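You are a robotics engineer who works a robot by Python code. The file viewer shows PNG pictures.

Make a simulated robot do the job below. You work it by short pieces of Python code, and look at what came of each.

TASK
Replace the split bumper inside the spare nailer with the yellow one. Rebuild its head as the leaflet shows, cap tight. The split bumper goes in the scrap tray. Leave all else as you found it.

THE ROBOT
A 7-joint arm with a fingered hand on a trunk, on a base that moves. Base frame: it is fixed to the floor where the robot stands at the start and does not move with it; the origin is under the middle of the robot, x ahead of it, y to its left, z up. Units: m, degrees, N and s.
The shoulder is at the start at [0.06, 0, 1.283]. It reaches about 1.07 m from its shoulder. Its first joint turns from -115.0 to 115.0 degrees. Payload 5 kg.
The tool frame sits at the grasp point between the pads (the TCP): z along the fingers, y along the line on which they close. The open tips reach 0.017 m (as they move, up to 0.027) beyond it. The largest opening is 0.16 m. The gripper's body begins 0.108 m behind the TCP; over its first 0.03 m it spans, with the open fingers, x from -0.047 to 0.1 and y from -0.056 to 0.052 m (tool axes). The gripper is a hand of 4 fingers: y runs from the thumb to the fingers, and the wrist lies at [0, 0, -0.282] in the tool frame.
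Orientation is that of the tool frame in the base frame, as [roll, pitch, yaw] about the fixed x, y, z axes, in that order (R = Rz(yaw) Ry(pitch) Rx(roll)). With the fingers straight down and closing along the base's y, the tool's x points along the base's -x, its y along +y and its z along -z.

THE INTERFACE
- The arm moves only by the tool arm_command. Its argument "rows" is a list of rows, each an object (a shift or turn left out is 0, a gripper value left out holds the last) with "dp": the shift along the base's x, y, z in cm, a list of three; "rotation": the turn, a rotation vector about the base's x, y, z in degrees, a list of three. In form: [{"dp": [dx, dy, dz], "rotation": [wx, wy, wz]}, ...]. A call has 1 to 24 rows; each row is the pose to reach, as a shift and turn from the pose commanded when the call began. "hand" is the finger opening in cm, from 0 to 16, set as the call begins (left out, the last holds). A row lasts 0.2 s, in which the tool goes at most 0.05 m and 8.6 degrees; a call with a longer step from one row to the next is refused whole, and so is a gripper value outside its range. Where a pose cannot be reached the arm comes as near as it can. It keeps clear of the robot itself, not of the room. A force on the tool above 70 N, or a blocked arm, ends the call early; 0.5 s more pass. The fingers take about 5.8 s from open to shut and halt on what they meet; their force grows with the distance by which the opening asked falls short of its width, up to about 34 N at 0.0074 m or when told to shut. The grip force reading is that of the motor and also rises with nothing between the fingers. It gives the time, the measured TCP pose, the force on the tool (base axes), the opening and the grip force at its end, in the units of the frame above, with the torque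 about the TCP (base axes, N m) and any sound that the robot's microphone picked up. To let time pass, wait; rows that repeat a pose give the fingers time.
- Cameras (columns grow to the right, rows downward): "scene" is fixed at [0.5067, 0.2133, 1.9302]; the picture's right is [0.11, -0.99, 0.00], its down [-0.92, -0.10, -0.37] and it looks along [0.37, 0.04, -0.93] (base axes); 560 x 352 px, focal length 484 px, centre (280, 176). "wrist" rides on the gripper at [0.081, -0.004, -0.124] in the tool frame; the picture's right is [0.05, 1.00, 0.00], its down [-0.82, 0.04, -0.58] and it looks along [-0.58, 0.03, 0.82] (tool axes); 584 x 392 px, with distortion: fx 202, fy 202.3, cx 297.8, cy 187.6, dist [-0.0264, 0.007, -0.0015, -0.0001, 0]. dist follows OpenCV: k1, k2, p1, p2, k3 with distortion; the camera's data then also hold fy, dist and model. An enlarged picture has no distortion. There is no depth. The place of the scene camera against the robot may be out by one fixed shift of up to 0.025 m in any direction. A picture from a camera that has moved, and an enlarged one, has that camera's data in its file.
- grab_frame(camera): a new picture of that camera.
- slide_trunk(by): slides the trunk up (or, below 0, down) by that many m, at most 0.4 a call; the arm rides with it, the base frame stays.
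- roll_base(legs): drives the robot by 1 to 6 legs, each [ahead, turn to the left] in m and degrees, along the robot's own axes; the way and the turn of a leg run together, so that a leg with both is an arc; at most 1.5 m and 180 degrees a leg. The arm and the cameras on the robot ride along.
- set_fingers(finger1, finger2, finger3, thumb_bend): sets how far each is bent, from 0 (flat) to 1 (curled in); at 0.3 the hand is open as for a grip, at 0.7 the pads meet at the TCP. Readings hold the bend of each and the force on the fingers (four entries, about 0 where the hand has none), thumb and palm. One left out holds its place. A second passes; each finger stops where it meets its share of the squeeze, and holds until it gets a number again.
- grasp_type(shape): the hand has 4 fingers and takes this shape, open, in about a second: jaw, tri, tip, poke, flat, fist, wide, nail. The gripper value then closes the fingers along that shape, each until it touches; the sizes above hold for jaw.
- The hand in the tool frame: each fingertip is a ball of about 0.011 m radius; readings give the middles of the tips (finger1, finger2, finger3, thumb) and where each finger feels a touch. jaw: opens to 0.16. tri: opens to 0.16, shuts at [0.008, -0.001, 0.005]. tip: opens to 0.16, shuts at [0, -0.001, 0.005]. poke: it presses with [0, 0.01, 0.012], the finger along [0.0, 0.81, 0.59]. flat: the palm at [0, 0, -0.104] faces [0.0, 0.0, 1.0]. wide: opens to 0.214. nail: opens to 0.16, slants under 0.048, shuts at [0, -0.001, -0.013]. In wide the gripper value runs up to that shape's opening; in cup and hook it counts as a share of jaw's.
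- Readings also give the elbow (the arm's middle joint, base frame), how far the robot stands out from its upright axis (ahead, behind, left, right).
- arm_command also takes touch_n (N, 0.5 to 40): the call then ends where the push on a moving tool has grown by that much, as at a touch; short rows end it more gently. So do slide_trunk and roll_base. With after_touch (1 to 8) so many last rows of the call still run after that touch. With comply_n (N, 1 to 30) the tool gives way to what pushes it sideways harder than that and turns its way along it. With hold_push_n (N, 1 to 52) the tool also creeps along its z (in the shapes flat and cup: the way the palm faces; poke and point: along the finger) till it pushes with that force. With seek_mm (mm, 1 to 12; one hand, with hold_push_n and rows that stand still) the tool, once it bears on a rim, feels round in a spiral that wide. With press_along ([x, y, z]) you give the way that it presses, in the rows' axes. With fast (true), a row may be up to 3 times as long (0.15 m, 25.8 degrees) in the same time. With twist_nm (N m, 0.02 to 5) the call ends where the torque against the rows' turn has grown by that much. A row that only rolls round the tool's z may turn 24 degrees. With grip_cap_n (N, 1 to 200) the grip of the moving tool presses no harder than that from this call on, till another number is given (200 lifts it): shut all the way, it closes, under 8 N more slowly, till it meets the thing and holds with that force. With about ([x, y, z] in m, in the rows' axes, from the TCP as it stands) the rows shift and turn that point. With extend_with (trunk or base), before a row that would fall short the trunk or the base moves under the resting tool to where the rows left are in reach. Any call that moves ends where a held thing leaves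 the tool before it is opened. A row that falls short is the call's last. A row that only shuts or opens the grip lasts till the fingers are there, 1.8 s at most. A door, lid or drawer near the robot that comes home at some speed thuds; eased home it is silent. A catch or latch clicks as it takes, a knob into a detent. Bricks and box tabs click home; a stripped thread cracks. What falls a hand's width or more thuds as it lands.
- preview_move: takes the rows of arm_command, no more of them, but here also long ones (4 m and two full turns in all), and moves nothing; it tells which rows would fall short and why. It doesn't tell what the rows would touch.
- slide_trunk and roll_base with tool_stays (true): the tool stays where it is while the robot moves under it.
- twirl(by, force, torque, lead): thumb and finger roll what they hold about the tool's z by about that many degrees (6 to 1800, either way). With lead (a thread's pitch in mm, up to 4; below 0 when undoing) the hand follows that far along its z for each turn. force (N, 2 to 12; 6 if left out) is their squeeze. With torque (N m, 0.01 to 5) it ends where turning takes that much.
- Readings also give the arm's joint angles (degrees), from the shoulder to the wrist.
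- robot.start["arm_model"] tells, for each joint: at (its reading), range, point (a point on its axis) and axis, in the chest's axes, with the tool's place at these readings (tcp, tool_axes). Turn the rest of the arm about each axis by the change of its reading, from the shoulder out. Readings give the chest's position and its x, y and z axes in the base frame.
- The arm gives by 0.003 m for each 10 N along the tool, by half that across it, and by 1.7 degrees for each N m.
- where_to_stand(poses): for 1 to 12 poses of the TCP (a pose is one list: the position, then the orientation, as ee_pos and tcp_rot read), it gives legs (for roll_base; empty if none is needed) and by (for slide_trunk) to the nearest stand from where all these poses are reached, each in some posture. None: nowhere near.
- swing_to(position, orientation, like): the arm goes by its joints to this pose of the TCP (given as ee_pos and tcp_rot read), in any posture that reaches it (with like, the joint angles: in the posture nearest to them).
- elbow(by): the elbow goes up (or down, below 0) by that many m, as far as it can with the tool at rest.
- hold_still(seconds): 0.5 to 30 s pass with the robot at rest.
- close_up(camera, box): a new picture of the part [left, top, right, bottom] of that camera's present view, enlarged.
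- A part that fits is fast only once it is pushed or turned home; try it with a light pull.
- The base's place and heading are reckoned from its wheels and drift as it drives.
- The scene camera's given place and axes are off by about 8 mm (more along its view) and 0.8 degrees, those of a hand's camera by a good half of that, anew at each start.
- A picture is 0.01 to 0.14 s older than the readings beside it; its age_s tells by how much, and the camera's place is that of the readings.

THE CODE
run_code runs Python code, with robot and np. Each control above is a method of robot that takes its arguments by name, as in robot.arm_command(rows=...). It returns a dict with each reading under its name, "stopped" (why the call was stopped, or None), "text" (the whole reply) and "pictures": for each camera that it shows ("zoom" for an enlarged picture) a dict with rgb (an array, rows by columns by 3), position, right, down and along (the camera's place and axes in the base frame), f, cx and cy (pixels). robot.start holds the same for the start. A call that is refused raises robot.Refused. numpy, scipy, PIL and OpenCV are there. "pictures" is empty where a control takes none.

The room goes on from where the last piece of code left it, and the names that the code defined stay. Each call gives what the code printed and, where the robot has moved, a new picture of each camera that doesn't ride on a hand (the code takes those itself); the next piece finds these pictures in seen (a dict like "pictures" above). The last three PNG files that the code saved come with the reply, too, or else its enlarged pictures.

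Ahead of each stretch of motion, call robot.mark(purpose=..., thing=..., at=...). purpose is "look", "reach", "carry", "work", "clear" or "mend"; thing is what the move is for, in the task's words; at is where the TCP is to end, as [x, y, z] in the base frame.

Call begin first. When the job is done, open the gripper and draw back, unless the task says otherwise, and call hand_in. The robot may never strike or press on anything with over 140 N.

Request:
begin()

```text
The code runs in /workdir/runs/start0.
clock: 0.0
ee_pos: [0.4643, -0.2407, 1.2545]
tcp_rot: [180.0, 0.1, -180.0]
ft_force: [-0.2, 0.8, -0.3]
torque: [0.02, -0.01, 0.03]
opening: 0.16
grip_force: 0.0
shape: jaw
bend: [0.3, 0.3, 0.3, 0.3]
finger forces: [0.1, 0.0, 0.0, 0.0, 0.0, 0.1]
fingertips: [[0.0308, 0.0896, 0.0073], [-0.0001, 0.0901, 0.0069], [-0.0306, 0.0912, 0.007], [-0.0003, -0.0917, 0.004]]
joint angles: [63.9, 10.3, 37.0, 105.5, -29.0, 78.5, -136.8]
elbow: [0.1254, -0.0799, 1.6564]
trunk travel left (down, up): [-0.892, 0.098]
robot x, y, heading: [-0.0007, 0.0008, -0.1]
stands out: [0.532, 0.302, 0.345, 0.348]
chest position: [-0.0003, 0.0001, 1.2836]
chest axes: [[1.0, 0.0, 0.0], [0.0, 1.0, 0.0], [0.0, 0.0, 1.0]]
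at 0 s; pictures: scene
```

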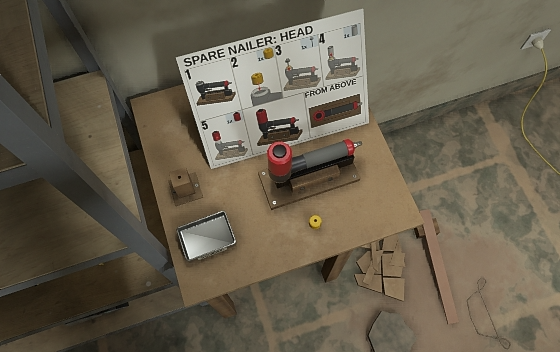

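```python
from PIL import Image
print(robot.start.keys())
s=robot.start['pictures']['scene']
print({k:v for k,v in s.items() if k!='rgb'})
def save(p,name):
    Image.fromarray(np.asarray(p['rgb']).astype(np.uint8)).save(name)
r=robot.close_up(camera='scene',box=[170,0,380,175])
print(r['text']); z=r['pictures']['zoom']; print(z['rgb'].shape); save(z,'a.png')
r=robot.close_up(camera='scene',box=[250,125,380,235]); save(r['pictures']['zoom'],'b.png')
r=robot.grab_frame(camera='wrist'); save(r['pictures']['wrist'],'c.png')
print({k:v for k,v in r['pictures']['wrist'].items() if k!='rgb'})
print(robot.start['arm_model'])
```

```text
dict_keys(['stopped', 'text', 'clock', 'ee_pos', 'tcp_rot', 'ft_force', 'torque', 'opening', 'grip_force', 'shape', 'bend', 'finger forces', 'fingertips', 'joint angles', 'elbow', 'trunk travel left (down, up)', 'robot x, y, heading', 'stands out', 'chest position', 'chest axes', 'pictures', 'arm_model'])
{'position': array([0.5067, 0.2133, 1.9302]), 'right': array([ 0.1108, -0.9938,  0.    ]), 'down': array([-0.9214, -0.1027, -0.3748]), 'along': array([ 0.3725,  0.0415, -0.9271]), 'f': 483.6, 'cx': 280.0, 'cy': 176.0, 'age_s': 0.069}
2.01 times; it has an f, cx and cy of its own
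(352, 560, 3)
{'position': array([ 0.3839, -0.2438,  1.379 ]), 'right': array([-0.0517,  0.9987, -0.001 ]), 'down': array([0.815 , 0.0428, 0.5779]), 'along': array([ 0.5771,  0.029 , -0.8162]), 'f': 202.0, 'cx': 297.8, 'cy': 187.6, 'fy': 202.3, 'dist': array([-0.0264,  0.007 , -0.0015, -0.0001,  0.    ]), 'model': 'radial', 'age_s': 0.051}
{'at': [63.91, 10.26, 37.02, 105.45, -28.98, 78.52, -136.84], 'range': [[-112.0, 112.0], [-18.0, 155.0], [-147.0, 147.0], [2.0, 147.0], [-164.0, 164.0], [-164.0, 164.0], [-172.0, 172.0]], 'point': [[0.06, 0.0, -0.0999], [0.06, 0.0, 0.0001], [0.069, -0.0186, 0.1143], [0.1253, -0.0793, 0.3751], [0.2425, -0.1382, 0.3609], [0.4652, -0.2403, 0.2542], [0.4652, -0.2403, 0.1842]], 'axis': [[0.0, 0.0, -1.0], [0.8981, 0.4398, 0.0], [0.0783, -0.16, 0.984], [0.4565, 0.8832, 0.1073], [0.8334, -0.3822, -0.3993], [0.6319, 0.5919, -0.5004], [0.0, -0.0003, -1.0]], 'slides': [False, False, False, False, False, False, False], 'tcp': [0.4652, -0.2404, -0.0276], 'tool_axes': [[-1.0, 0.0004, 0.0], [0.0004, 1.0, -0.0003], [0.0, -0.0003, -1.0]]}
at 0 s; pictures: a.png, b.png, c.png
```

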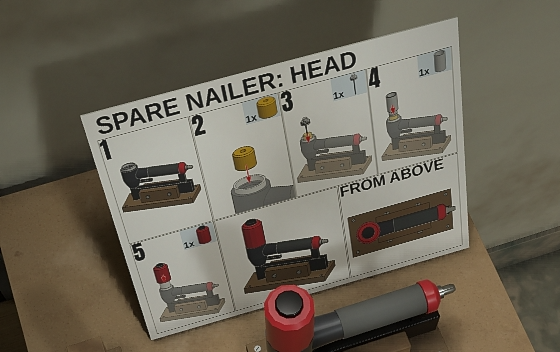

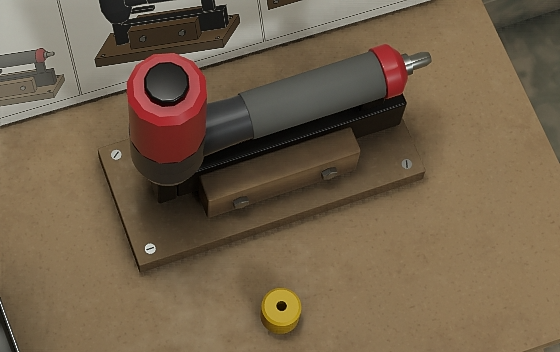

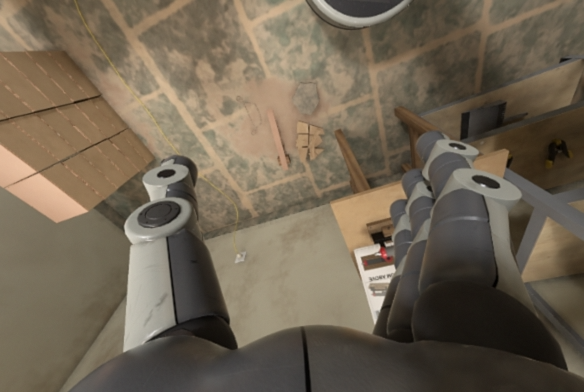

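```python
def zoom(box,name,cam='scene',scale=2):
    r=robot.close_up(camera=cam,box=box); z=r['pictures']['zoom']
    im=Image.fromarray(np.asarray(z['rgb']).astype(np.uint8))
    im=im.resize((im.width*scale,im.height*scale),Image.LANCZOS); im.save(name)
    return z
zoom([180,55,275,115],'a.png')
zoom([270,30,365,90],'b.png')
zoom([195,100,305,165],'c.png')
```

```text
at 0 s; pictures: a.png, b.png, c.png
```

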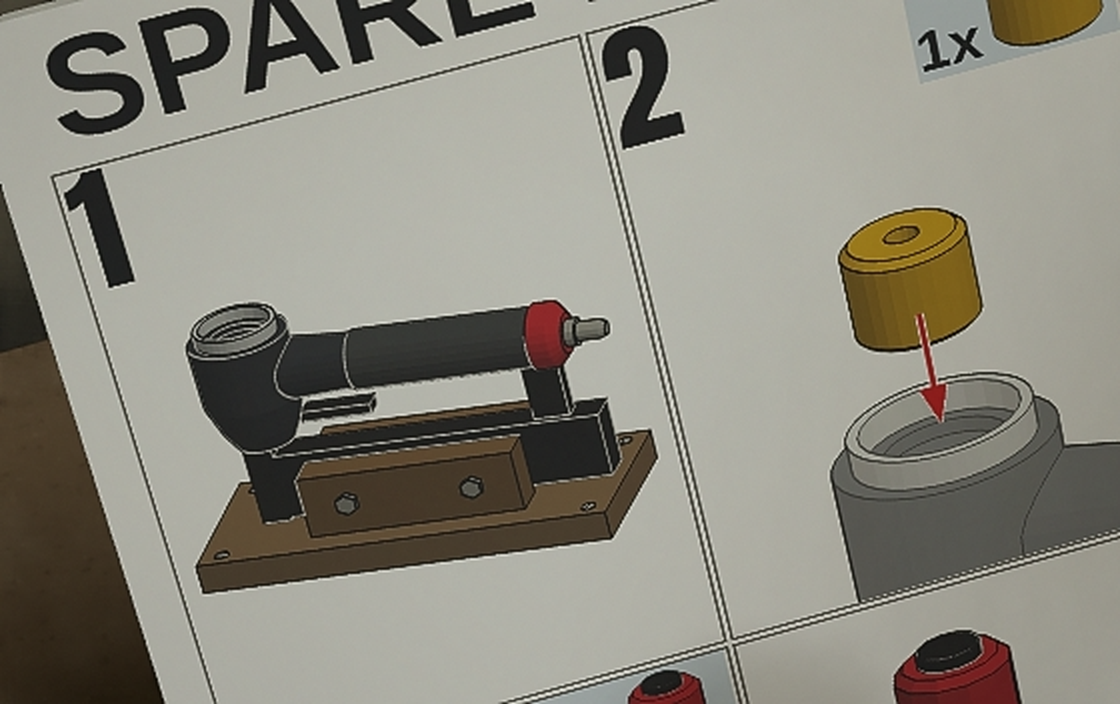

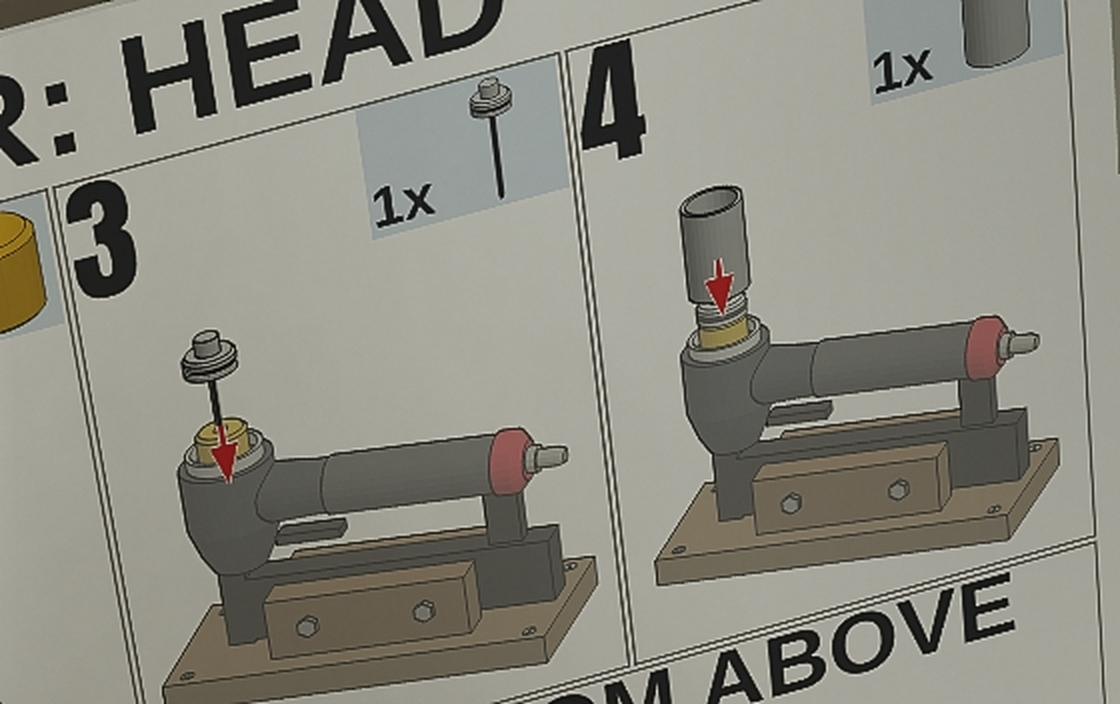

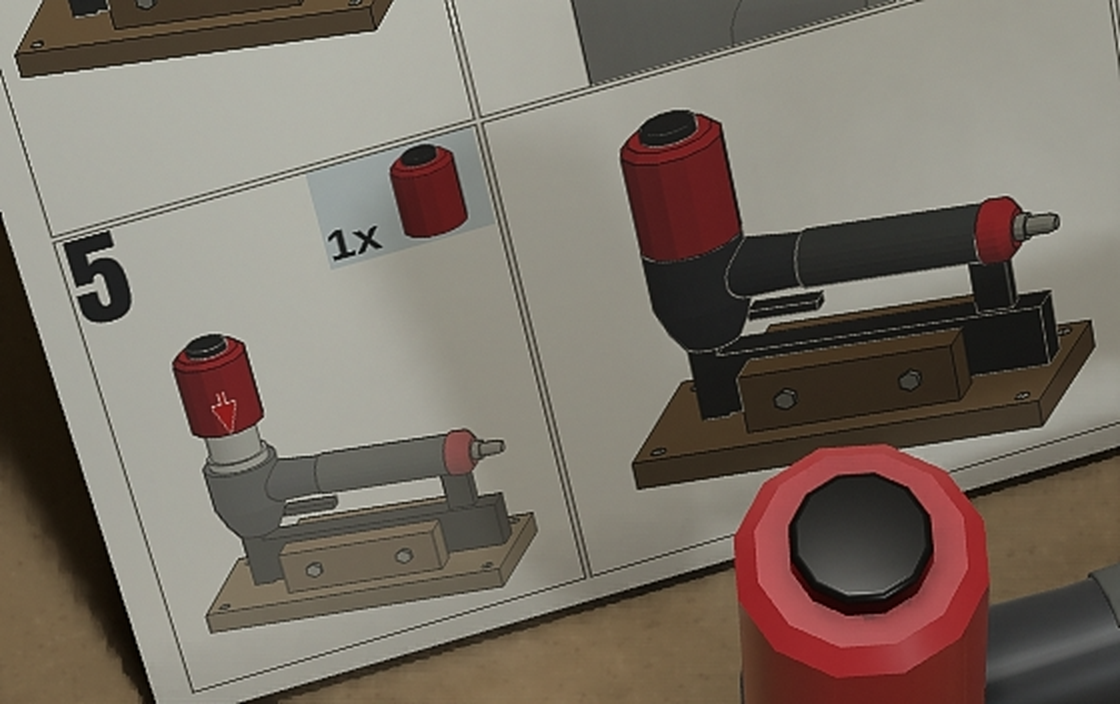

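```python
z1=zoom([150,155,245,215],'a.png')
z2=zoom([270,190,365,250],'b.png')
z3=zoom([120,80,440,310],'c.png')
for z in (z1,z2,z3): print({k:v for k,v in z.items() if k!='rgb'})
```

```text
{'position': array([0.5067, 0.2133, 1.9302]), 'right': array([ 0.1108, -0.9938,  0.    ]), 'down': array([-0.9214, -0.1027, -0.3748]), 'along': array([ 0.3725,  0.0415, -0.9271]), 'f': 2836.9, 'cx': 764.0, 'cy': 123.2, 'age_s': 0.069}
{'position': array([0.5067, 0.2133, 1.9302]), 'right': array([ 0.1108, -0.9938,  0.    ]), 'down': array([-0.9214, -0.1027, -0.3748]), 'along': array([ 0.3725,  0.0415, -0.9271]), 'f': 2836.9, 'cx': 60.0, 'cy': -82.1, 'age_s': 0.069}
{'position': array([0.5067, 0.2133, 1.9302]), 'right': array([ 0.1108, -0.9938,  0.    ]), 'down': array([-0.9214, -0.1027, -0.3748]), 'along': array([ 0.3725,  0.0415, -0.9271]), 'f': 740.1, 'cx': 280.0, 'cy': 146.9, 'age_s': 0.069}
at 0 s; pictures: a.png, b.png, c.png
```

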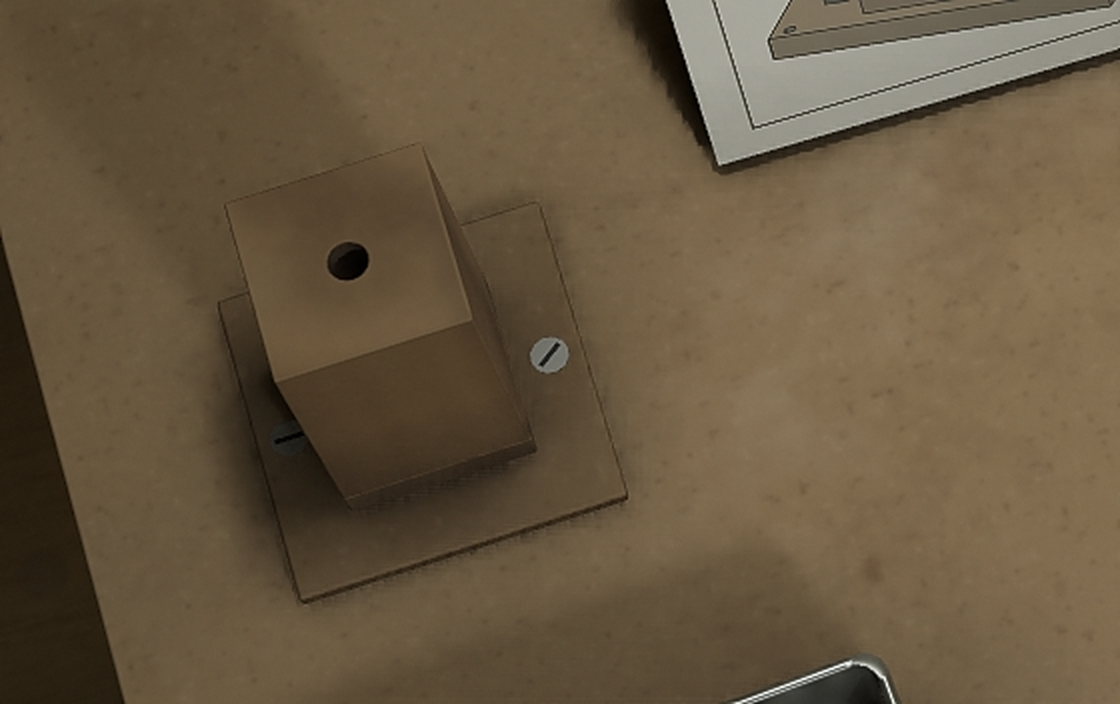

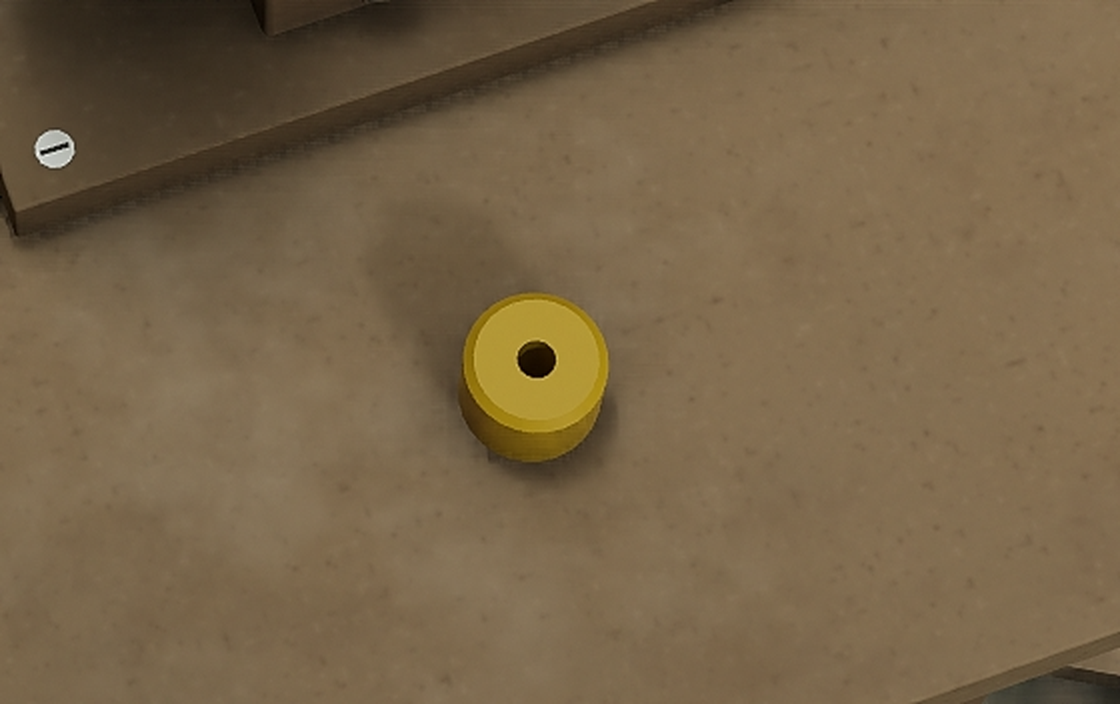

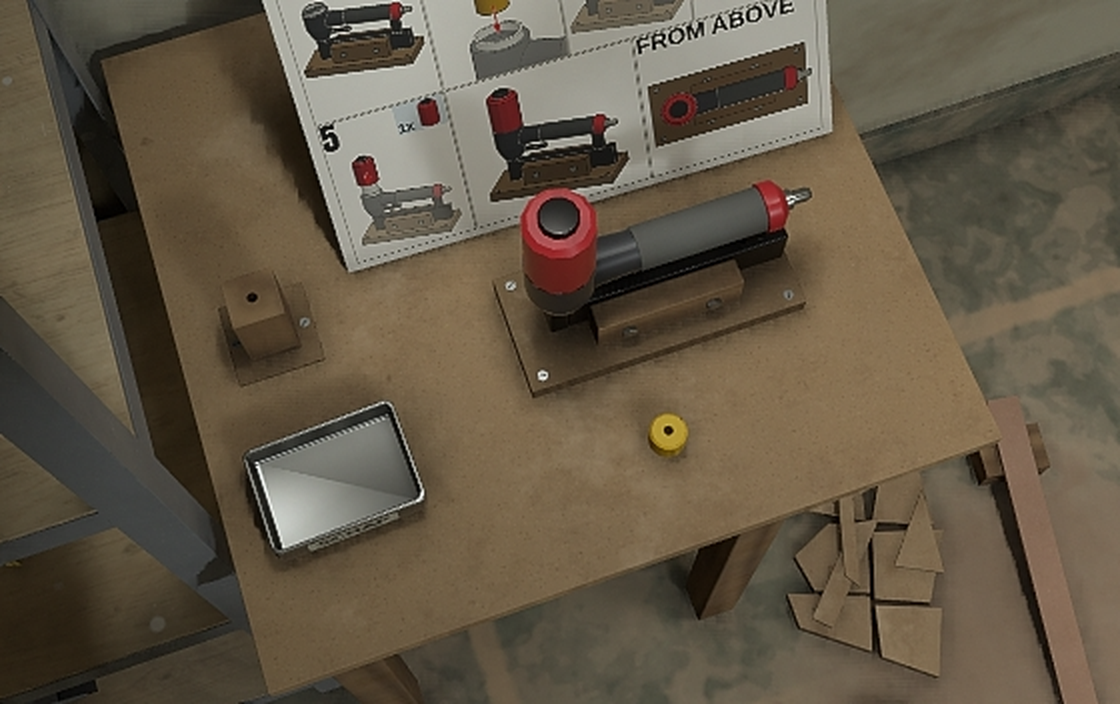

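```python
zw=zoom([315,170,435,300],'a.png',cam='wrist')
zs=zoom([340,110,450,235],'b.png')
zt=zoom([165,200,260,270],'c.png')
for z in (zw,zs): print({k:v for k,v in z.items() if k!='rgb'}, z['rgb'].shape)
```

```text
{'position': array([ 0.3839, -0.2438,  1.379 ]), 'right': array([-0.0517,  0.9987, -0.001 ]), 'down': array([0.815 , 0.0428, 0.5779]), 'along': array([ 0.5771,  0.029 , -0.8162]), 'f': 598.0, 'cx': 59.4, 'cy': 52.2, 'age_s': 0.051} (391, 584, 3)
{'position': array([0.5067, 0.2133, 1.9302]), 'right': array([ 0.1108, -0.9938,  0.    ]), 'down': array([-0.9214, -0.1027, -0.3748]), 'along': array([ 0.3725,  0.0415, -0.9271]), 'f': 1361.7, 'cx': -43.8, 'cy': 185.9, 'age_s': 0.069} (352, 560, 3)
at 0 s; pictures: a.png, b.png, c.png
```

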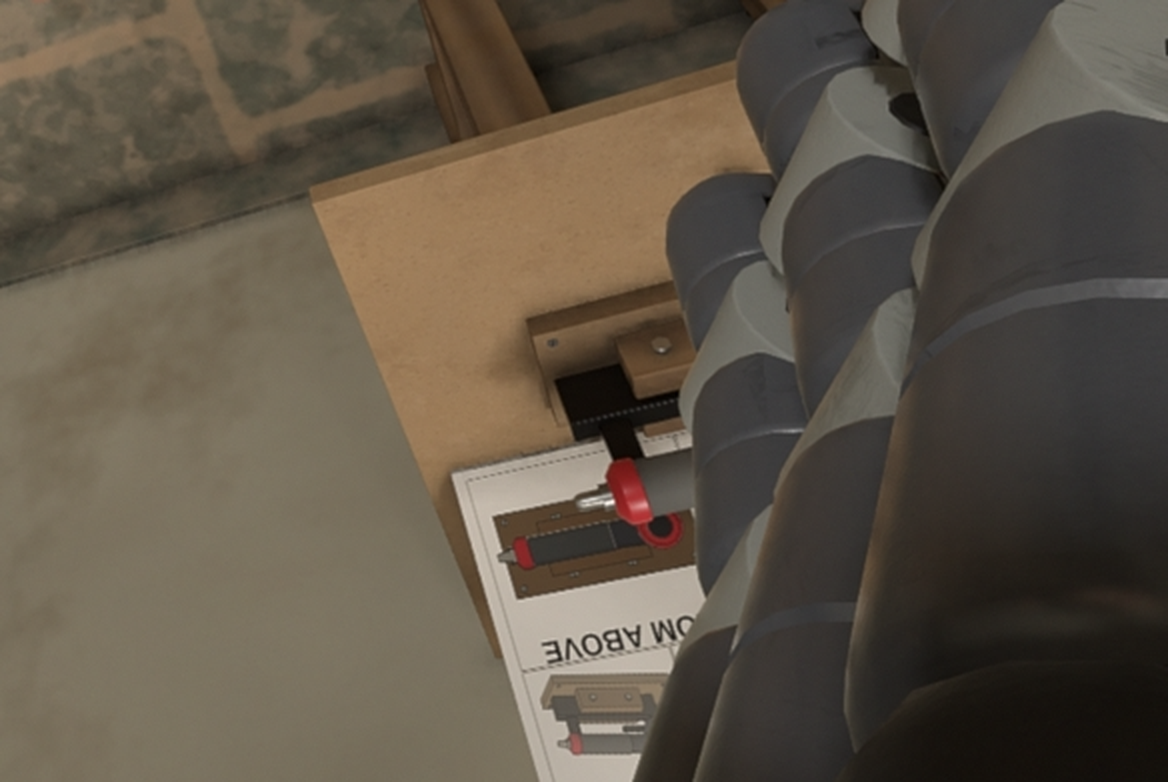

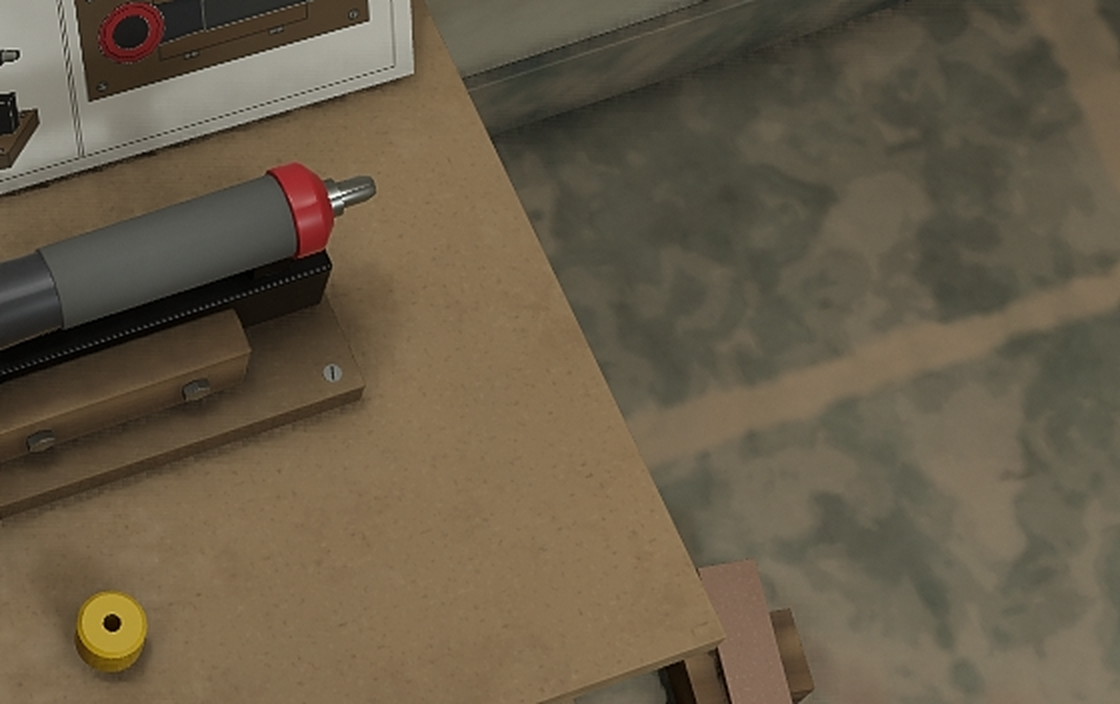

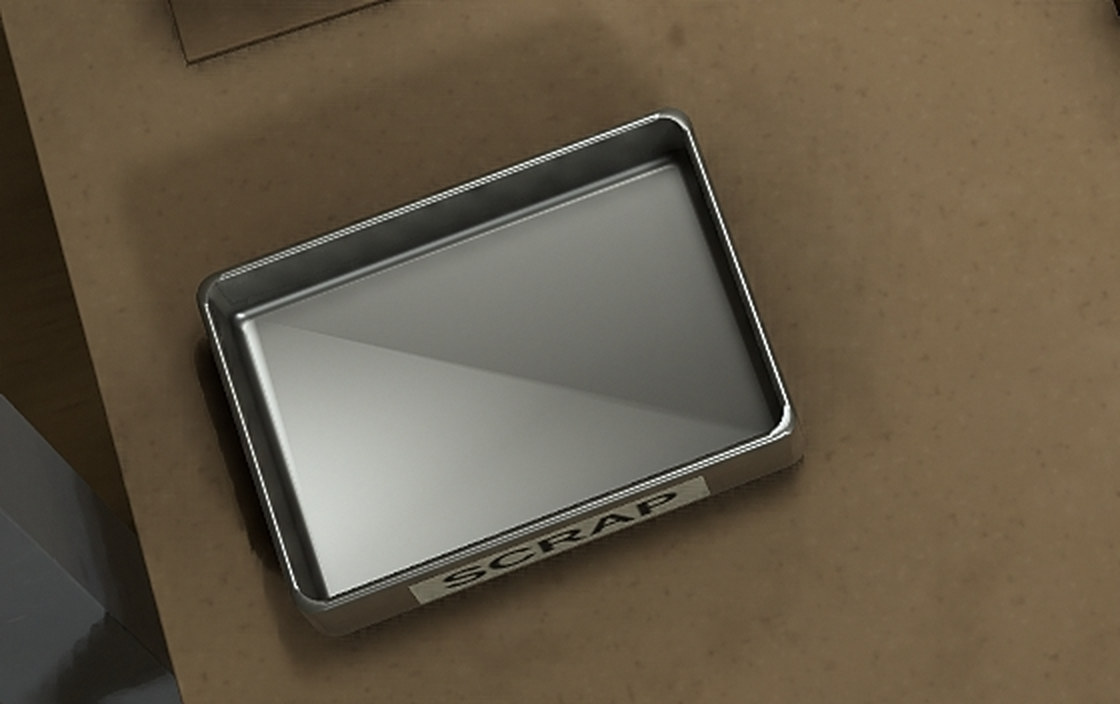

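```python
def ray(c,u,v,s=2):
    u=u/s; v=v/s
    d=np.array(c['along'])+np.array(c['right'])*(u-c['cx'])/c['f']+np.array(c['down'])*(v-c['cy'])/c.get('fy',c['f'])
    return np.array(c['position'],float), d/np.linalg.norm(d)
def tri(*rays):
    A=np.zeros((3,3));b=np.zeros(3)
    for o,d in rays:
        M=np.eye(3)-np.outer(d,d);A+=M;b+=M@o
    p=np.linalg.solve(A,b)
    return p,[round(float(np.linalg.norm(np.cross(p-o,d))),4) for o,d in rays]
def onz(r,z):
    o,d=r; return o+d*(z-o[2])/d[2]
def proj(c,p,s=2):
    q=np.array(p)-c['position']; w=q@c['along']
    return np.array([c['cx']+c['f']*(q@c['right'])/w, c['cy']+c.get('fy',c['f'])*(q@c['down'])/w])*s
np.set_printoptions(precision=4,suppress=True)
for n,a,b in [('corner',(313,204),(724,637)),('screw',(552,343),(333,373)),('plug',(577,504),(375,185)),('leaf',(452,473),(414,73)),('platecorner',(531,338),(364,385)),('bolt',(660,346),(196,390))]:
    print(n,tri(ray(zw,*a),ray(zs,*b)))
```

```text
corner (array([ 0.877 , -0.0967,  0.7893]), [0.0045, 0.0045])
screw (array([0.9748, 0.08  , 0.8078]), [0.0035, 0.0035])
plug (array([1.0208, 0.0792, 0.904 ]), [0.004, 0.004])
leaf (array([1.1379, 0.0491, 0.7916]), [0.0044, 0.0044])
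platecorner (array([0.9717, 0.0655, 0.8064]), [0.0029, 0.0029])
bolt (array([0.9524, 0.1407, 0.828 ]), [0.0027, 0.0027])
at 0 s; pictures: none, as the robot has not moved
```

```python
T=0.79
for n,uv,z in [('c_nr',(998,440),T),('c_nl',(272,696),T),('c_fl',(101,60),T),('bump_top',(668,430),T+.022),('block_top',(251,297),T+.075),('tray',(335,478),T+.03),('leafL',(350,270),T),('leafR',(831,133),T),('scr1',(543,375),T+.016),('scr2',(511,286),T+.016),('scr3',(788,294),T+.016)]:
    print(n,onz(ray(z3,*uv),z))
for z in (0.96,0.98,1.0,1.02): print('cap',onz(ray(z3,558,215),z))
S=robot.start['pictures']['scene']
for z in (1.0,1.05,1.1,1.15): print('leaf top',onz(ray(S,176,57,1),z),onz(ray(S,363,9,1),z))
for uv in [(178,283),(0,365),(330,282),(228,318)]: print(uv,onz(ray(S,*uv,1),0))
zoom([0,0,280,352],'a.png')
r=robot.grab_frame(camera='wrist')
zoom([380,0,584,260],'b.png',cam='wrist')
zoom([200,0,440,180],'c.png',cam='wrist')
```

```text
c_nr [ 0.8784 -0.0974  0.79  ]
c_nl [0.6182 0.4426 0.79  ]
c_fl [1.1421 0.694  0.79  ]
bump_top [0.8507 0.1662 0.812 ]
block_top [0.9055 0.4988 0.865 ]
tray [0.7815 0.4183 0.82  ]
leafL [0.9667 0.4413 0.79  ]
leafR [1.1407 0.047  0.79  ]
scr1 [0.8871 0.2694 0.806 ]
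scr2 [0.9608 0.3044 0.806 ]
scr3 [0.9789 0.078  0.806 ]
cap [0.9574 0.265  0.96  ]
cap [0.9481 0.2639 0.98  ]
cap [0.9388 0.2628 1.    ]
cap [0.9295 0.2618 1.02  ]
leaf top [1.1478 0.5258 1.    ] [1.3343 0.1041 1.    ]
leaf top [1.1133 0.509  1.05  ] [1.2898 0.11   1.05  ]
leaf top [1.0789 0.4922 1.1   ] [1.2453 0.1159 1.1   ]
leaf top [1.0444 0.4754 1.15  ] [1.2009 0.1217 1.15  ]
(178, 283) [0.7843 0.6498 0.    ]
(0, 365) [0.4137 1.2503 0.    ]
(330, 282) [0.8548 0.0531 0.    ]
(228, 318) [0.6743 0.4333 0.    ]
at 0 s; pictures: a.png, b.png, c.png
```

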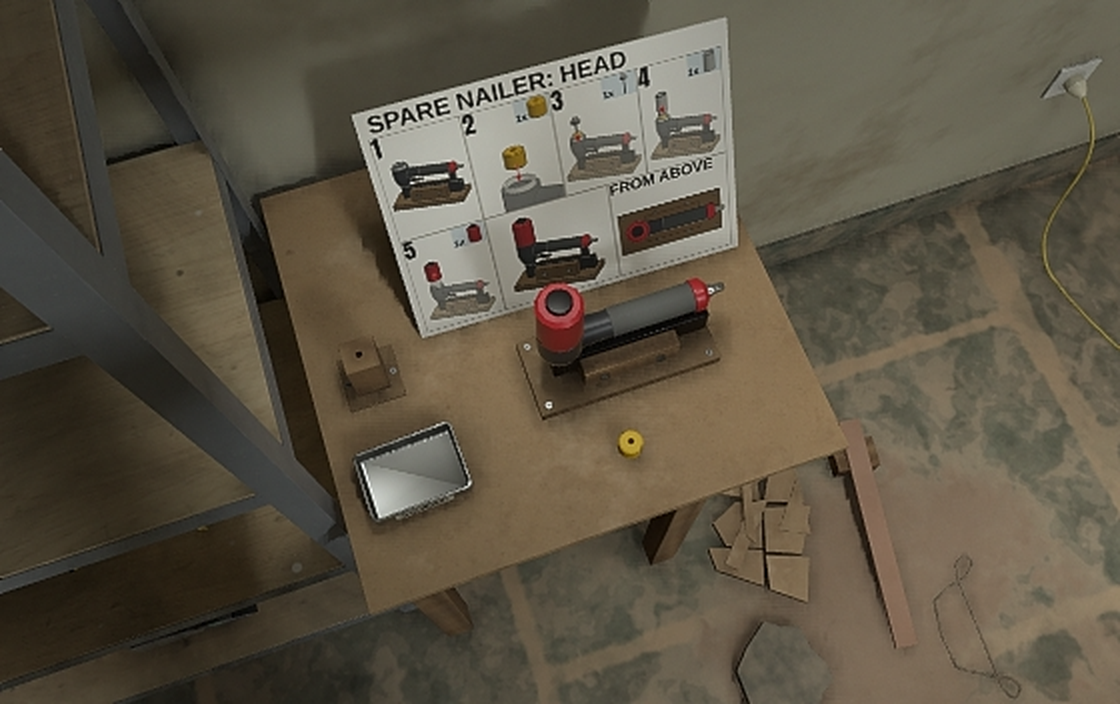

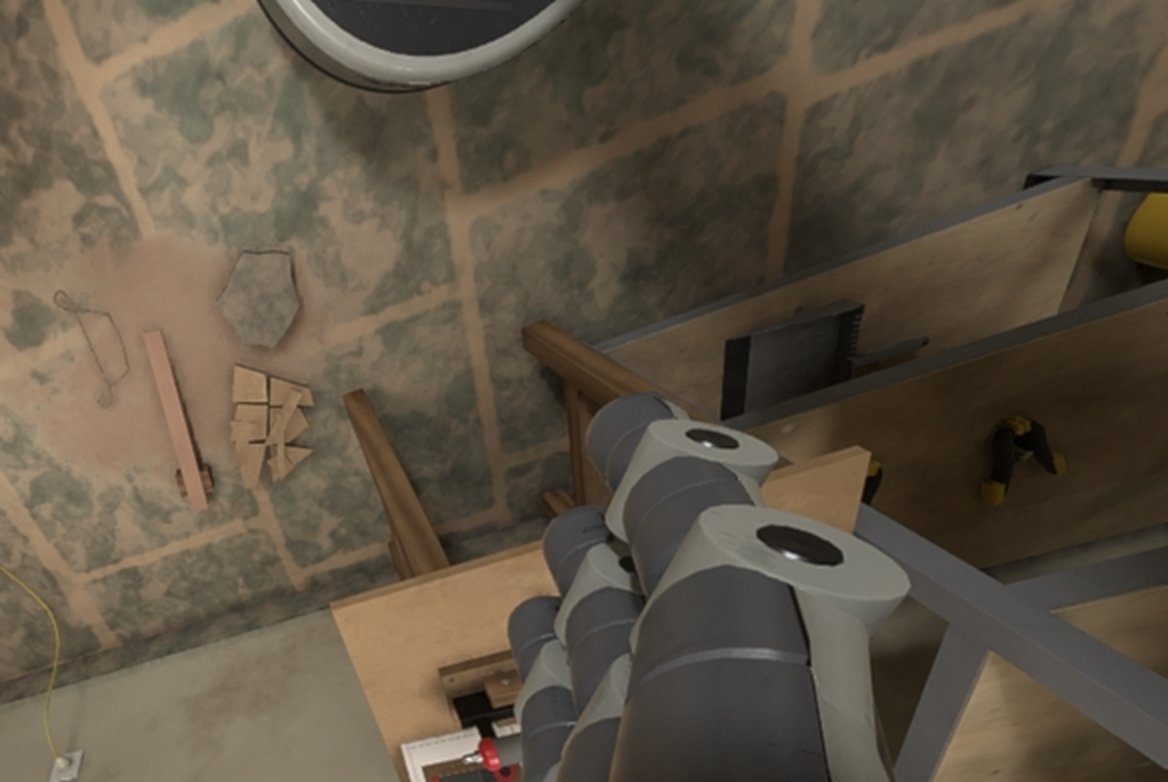

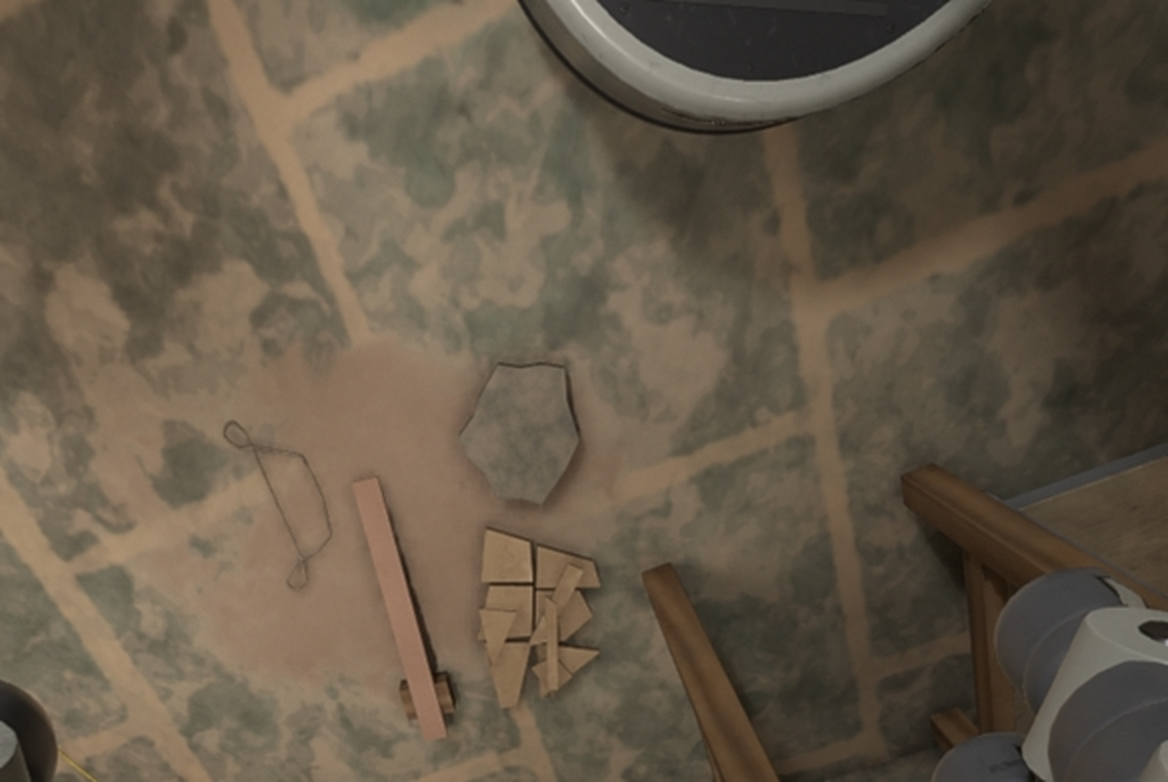

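```python
from scipy.spatial.transform import Rotation as Rot
from scipy.optimize import least_squares
AM=robot.start['arm_model']
def fk(q):
    R=np.eye(3);t=np.zeros(3);pts=[]
    for i in range(7):
        p=np.array(AM['point'][i]);a=np.array(AM['axis'][i]);a=a/np.linalg.norm(a)
        pts.append(R@p+t)
        Ri=Rot.from_rotvec(a*np.radians(q[i]-AM['at'][i])).as_matrix()
        t=R@(p-Ri@p)+t;R=R@Ri
    return R@np.array(AM['tcp'])+t, R@np.array(AM['tool_axes']).T, pts
for q in ([0,0,0,0,0,0,0],[0,45,0,90,0,45,0],[0,45,0,90,0,45,-90]):
    p,R,pts=fk(q);print(q,p,Rot.from_matrix(R).as_euler('xyz',degrees=True),pts[3],pts[5])
zb=zoom([380,0,584,260],'b.png',cam='wrist')
zc=zoom([200,0,440,180],'c.png',cam='wrist')
za=zoom([0,0,280,352],'a.png')
for uv in [(498,364),(566,365),(579,438),(460,436),(658,566),(920,470),(1000,505)]: print(uv,onz(ray(zc,*uv),0))
print('shelf far foot',onz(ray(zb,1030,178),0))
# post: vertical line
def hdir(c,u,v):
    o,d=ray(c,u,v); d=d.copy(); d[2]=0; o=o.copy(); o[2]=0; return o,d/np.linalg.norm(d)
print('post',tri(hdir(za,100,310),hdir(zb,1050,650)))
print('post edge',tri(hdir(za,100,262),hdir(zb,1050,680)))
poses=[[0.94,0.263,1.08,180,0,-160],[0.94,0.263,0.92,180,0,-160],[0.9055,0.4988,0.88,180,0,-160],[0.85,0.166,0.8,180,0,-160],[0.78,0.42,0.82,180,0,-160]]
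print(robot.where_to_stand(poses=poses)['text'])
import os
for f in 'abc': os.remove(f+'.png')
```

```text
[0, 0, 0, 0, 0, 0, 0] [ 0.0601 -0.      1.0618] [ 0.0087  0.0009 90.0023] [ 0.0996 -0.      0.3869] [ 0.06   -0.0001  0.78  ]
[0, 45, 0, 90, 0, 45, 0] [ 0.7008  0.0358 -0.2818] [176.1157  -9.2344  69.8615] [ 0.3615 -0.      0.2456] [ 0.6674 -0.     -0.0043]
[0, 45, 0, 90, 0, 45, -90] [ 0.7008  0.0357 -0.2819] [170.7447   3.8338 159.2373] [ 0.3615 -0.      0.2456] [ 0.6674 -0.     -0.0043]
(498, 364) [ 0.5696 -0.219   0.    ]
(566, 365) [ 0.5658 -0.1218  0.    ]
(579, 438) [ 0.6622 -0.0921  0.    ]
(460, 436) [ 0.6686 -0.27    0.    ]
(658, 566) [0.8495 0.0584 0.    ]
(920, 470) [0.6807 0.4328 0.    ]
(1000, 505) [0.7255 0.5753 0.    ]
shelf far foot [0.362  1.3029 0.    ]
post (array([0.7343, 0.5413, 0.    ]), [0.0, 0.0])
post edge (array([0.7503, 0.5279, 0.    ]), [0.0, 0.0])
legs: [[0.0, 36.9], [0.375, 0.0], [0.0, -36.9]]
by: 0.0
at 0 s; pictures: scene, 018_zoom.png, 019_zoom.png, 020_zoom.png
```

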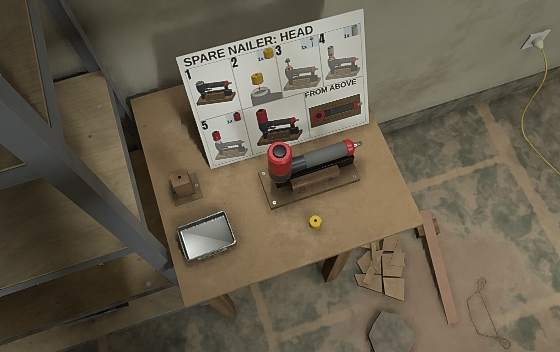

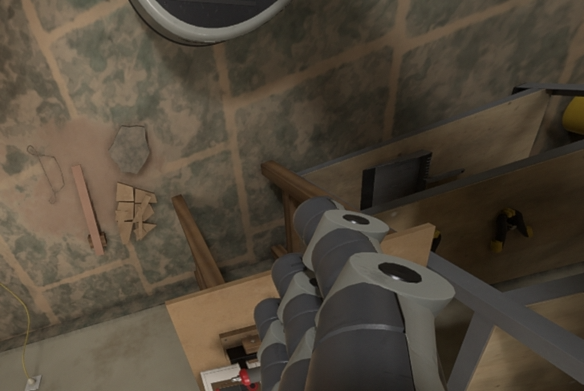

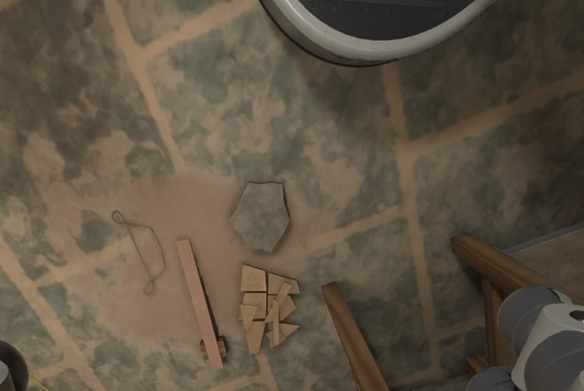

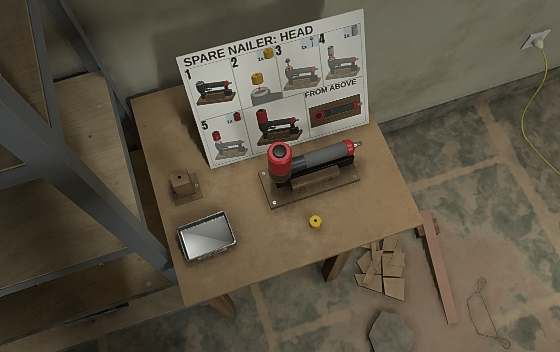

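```python
robot.mark(purpose='reach',thing='cap of the spare nailer',at=[0.80,0.13,1.254])
r=robot.roll_base(legs=[[0.10,28],[0.21,0]])
print(r['text'])
last=r
w=robot.grab_frame(camera='wrist'); print(w.keys()); print(w['text'])
def savew(name='w.png',scale=2):
    w=robot.grab_frame(camera='wrist')['pictures']['wrist']
    im=Image.fromarray(np.asarray(w['rgb']).astype(np.uint8)); im.resize((im.width*scale,im.height*scale),Image.LANCZOS).save(name); return w
W0=savew()
```

```text
clock: 3.6
ee_pos: [0.8036, 0.1337, 1.2549]
tcp_rot: [179.9, 0.0, -151.6]
ft_force: [0.0, 0.5, 0.0]
torque: [0.02, 0.02, 0.0]
opening: 0.16
grip_force: 0.0
shape: jaw
bend: [0.3, 0.3, 0.3, 0.3]
finger forces: [0.0, 0.0, 0.1, 0.0, 0.0, 0.0]
fingertips: [[0.0305, 0.0903, 0.0054], [-0.0007, 0.0899, 0.0056], [-0.0304, 0.0904, 0.0064], [-0.0003, -0.0917, 0.004]]
joint angles: [63.9, 10.3, 37.0, 105.4, -29.0, 78.5, -136.9]
elbow: [0.4287, 0.1111, 1.6594]
trunk travel left (down, up): [-0.892, 0.098]
robot x, y, heading: [0.2805, 0.123, 28.3]
stands out: [0.533, 0.302, 0.345, 0.349]
chest position: [0.2788, 0.123, 1.2831]
chest axes: [[0.8791, 0.4766, -0.0002], [-0.4766, 0.8791, 0.0], [0.0002, 0.0001, 1.0]]
dict_keys(['stopped', 'text', 'taken', 'pictures'])
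taken
at 4 s; pictures: scene, w.png
```

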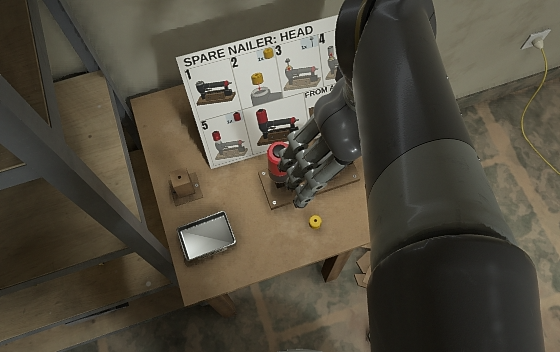

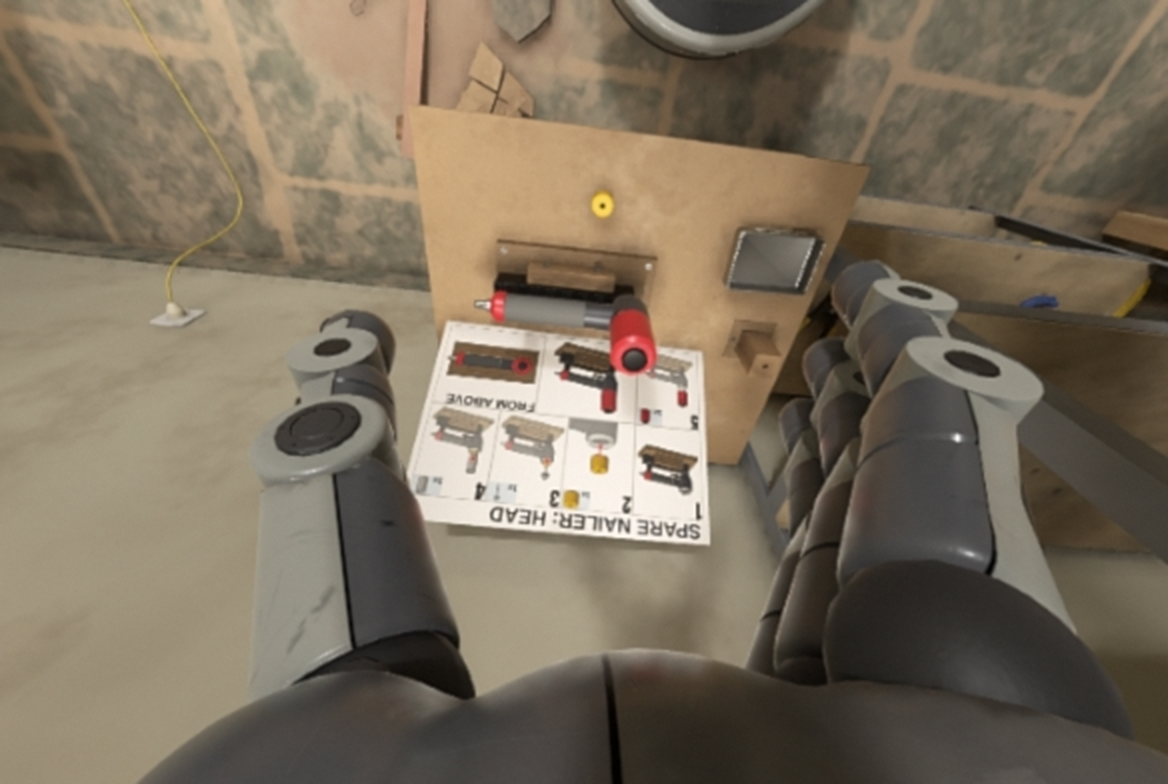

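```python
import cv2
def projw(c,p):
    q=np.array(p)-c['position']; w=q@c['along']; x=(q@c['right'])/w; y=(q@c['down'])/w
    if 'dist' in c:
        k1,k2,p1,p2,k3=c['dist']; r2=x*x+y*y; g=1+k1*r2+k2*r2*r2
        x,y=x*g+2*p1*x*y+p2*(r2+2*x*x), y*g+p1*(r2+2*y*y)+2*p2*x*y
    return np.array([c['cx']+c['f']*x,c['cy']+c.get('fy',c['f'])*y])
def zat(p,name=None,k=6,cam='wrist'):
    c=robot.grab_frame(camera=cam)['pictures'][cam]
    H,Wd=c['rgb'].shape[:2]
    u,v=projw(c,p); hw,hh=Wd/k/2,H/k/2
    u=np.clip(u,hw,Wd-hw); v=np.clip(v,hh,H-hh)
    z=robot.close_up(camera=cam,box=[int(round(u-hw)),int(round(v-hh)),int(round(u+hw)),int(round(v+hh))])['pictures']['zoom']
    if name:
        im=Image.fromarray(np.asarray(z['rgb']).astype(np.uint8)); im.resize((im.width*2,im.height*2),Image.LANCZOS).save(name)
    return z
V={}
V['0cap']=zat([0.93,0.263,0.90],'a.png',k=4.5)
V['0blk']=zat([0.9055,0.4988,0.85],'b.png')
V['0bmp']=zat([0.90,0.166,0.81],'c.png',k=5)
```

```text
at 4 s; pictures: a.png, b.png, c.png
```

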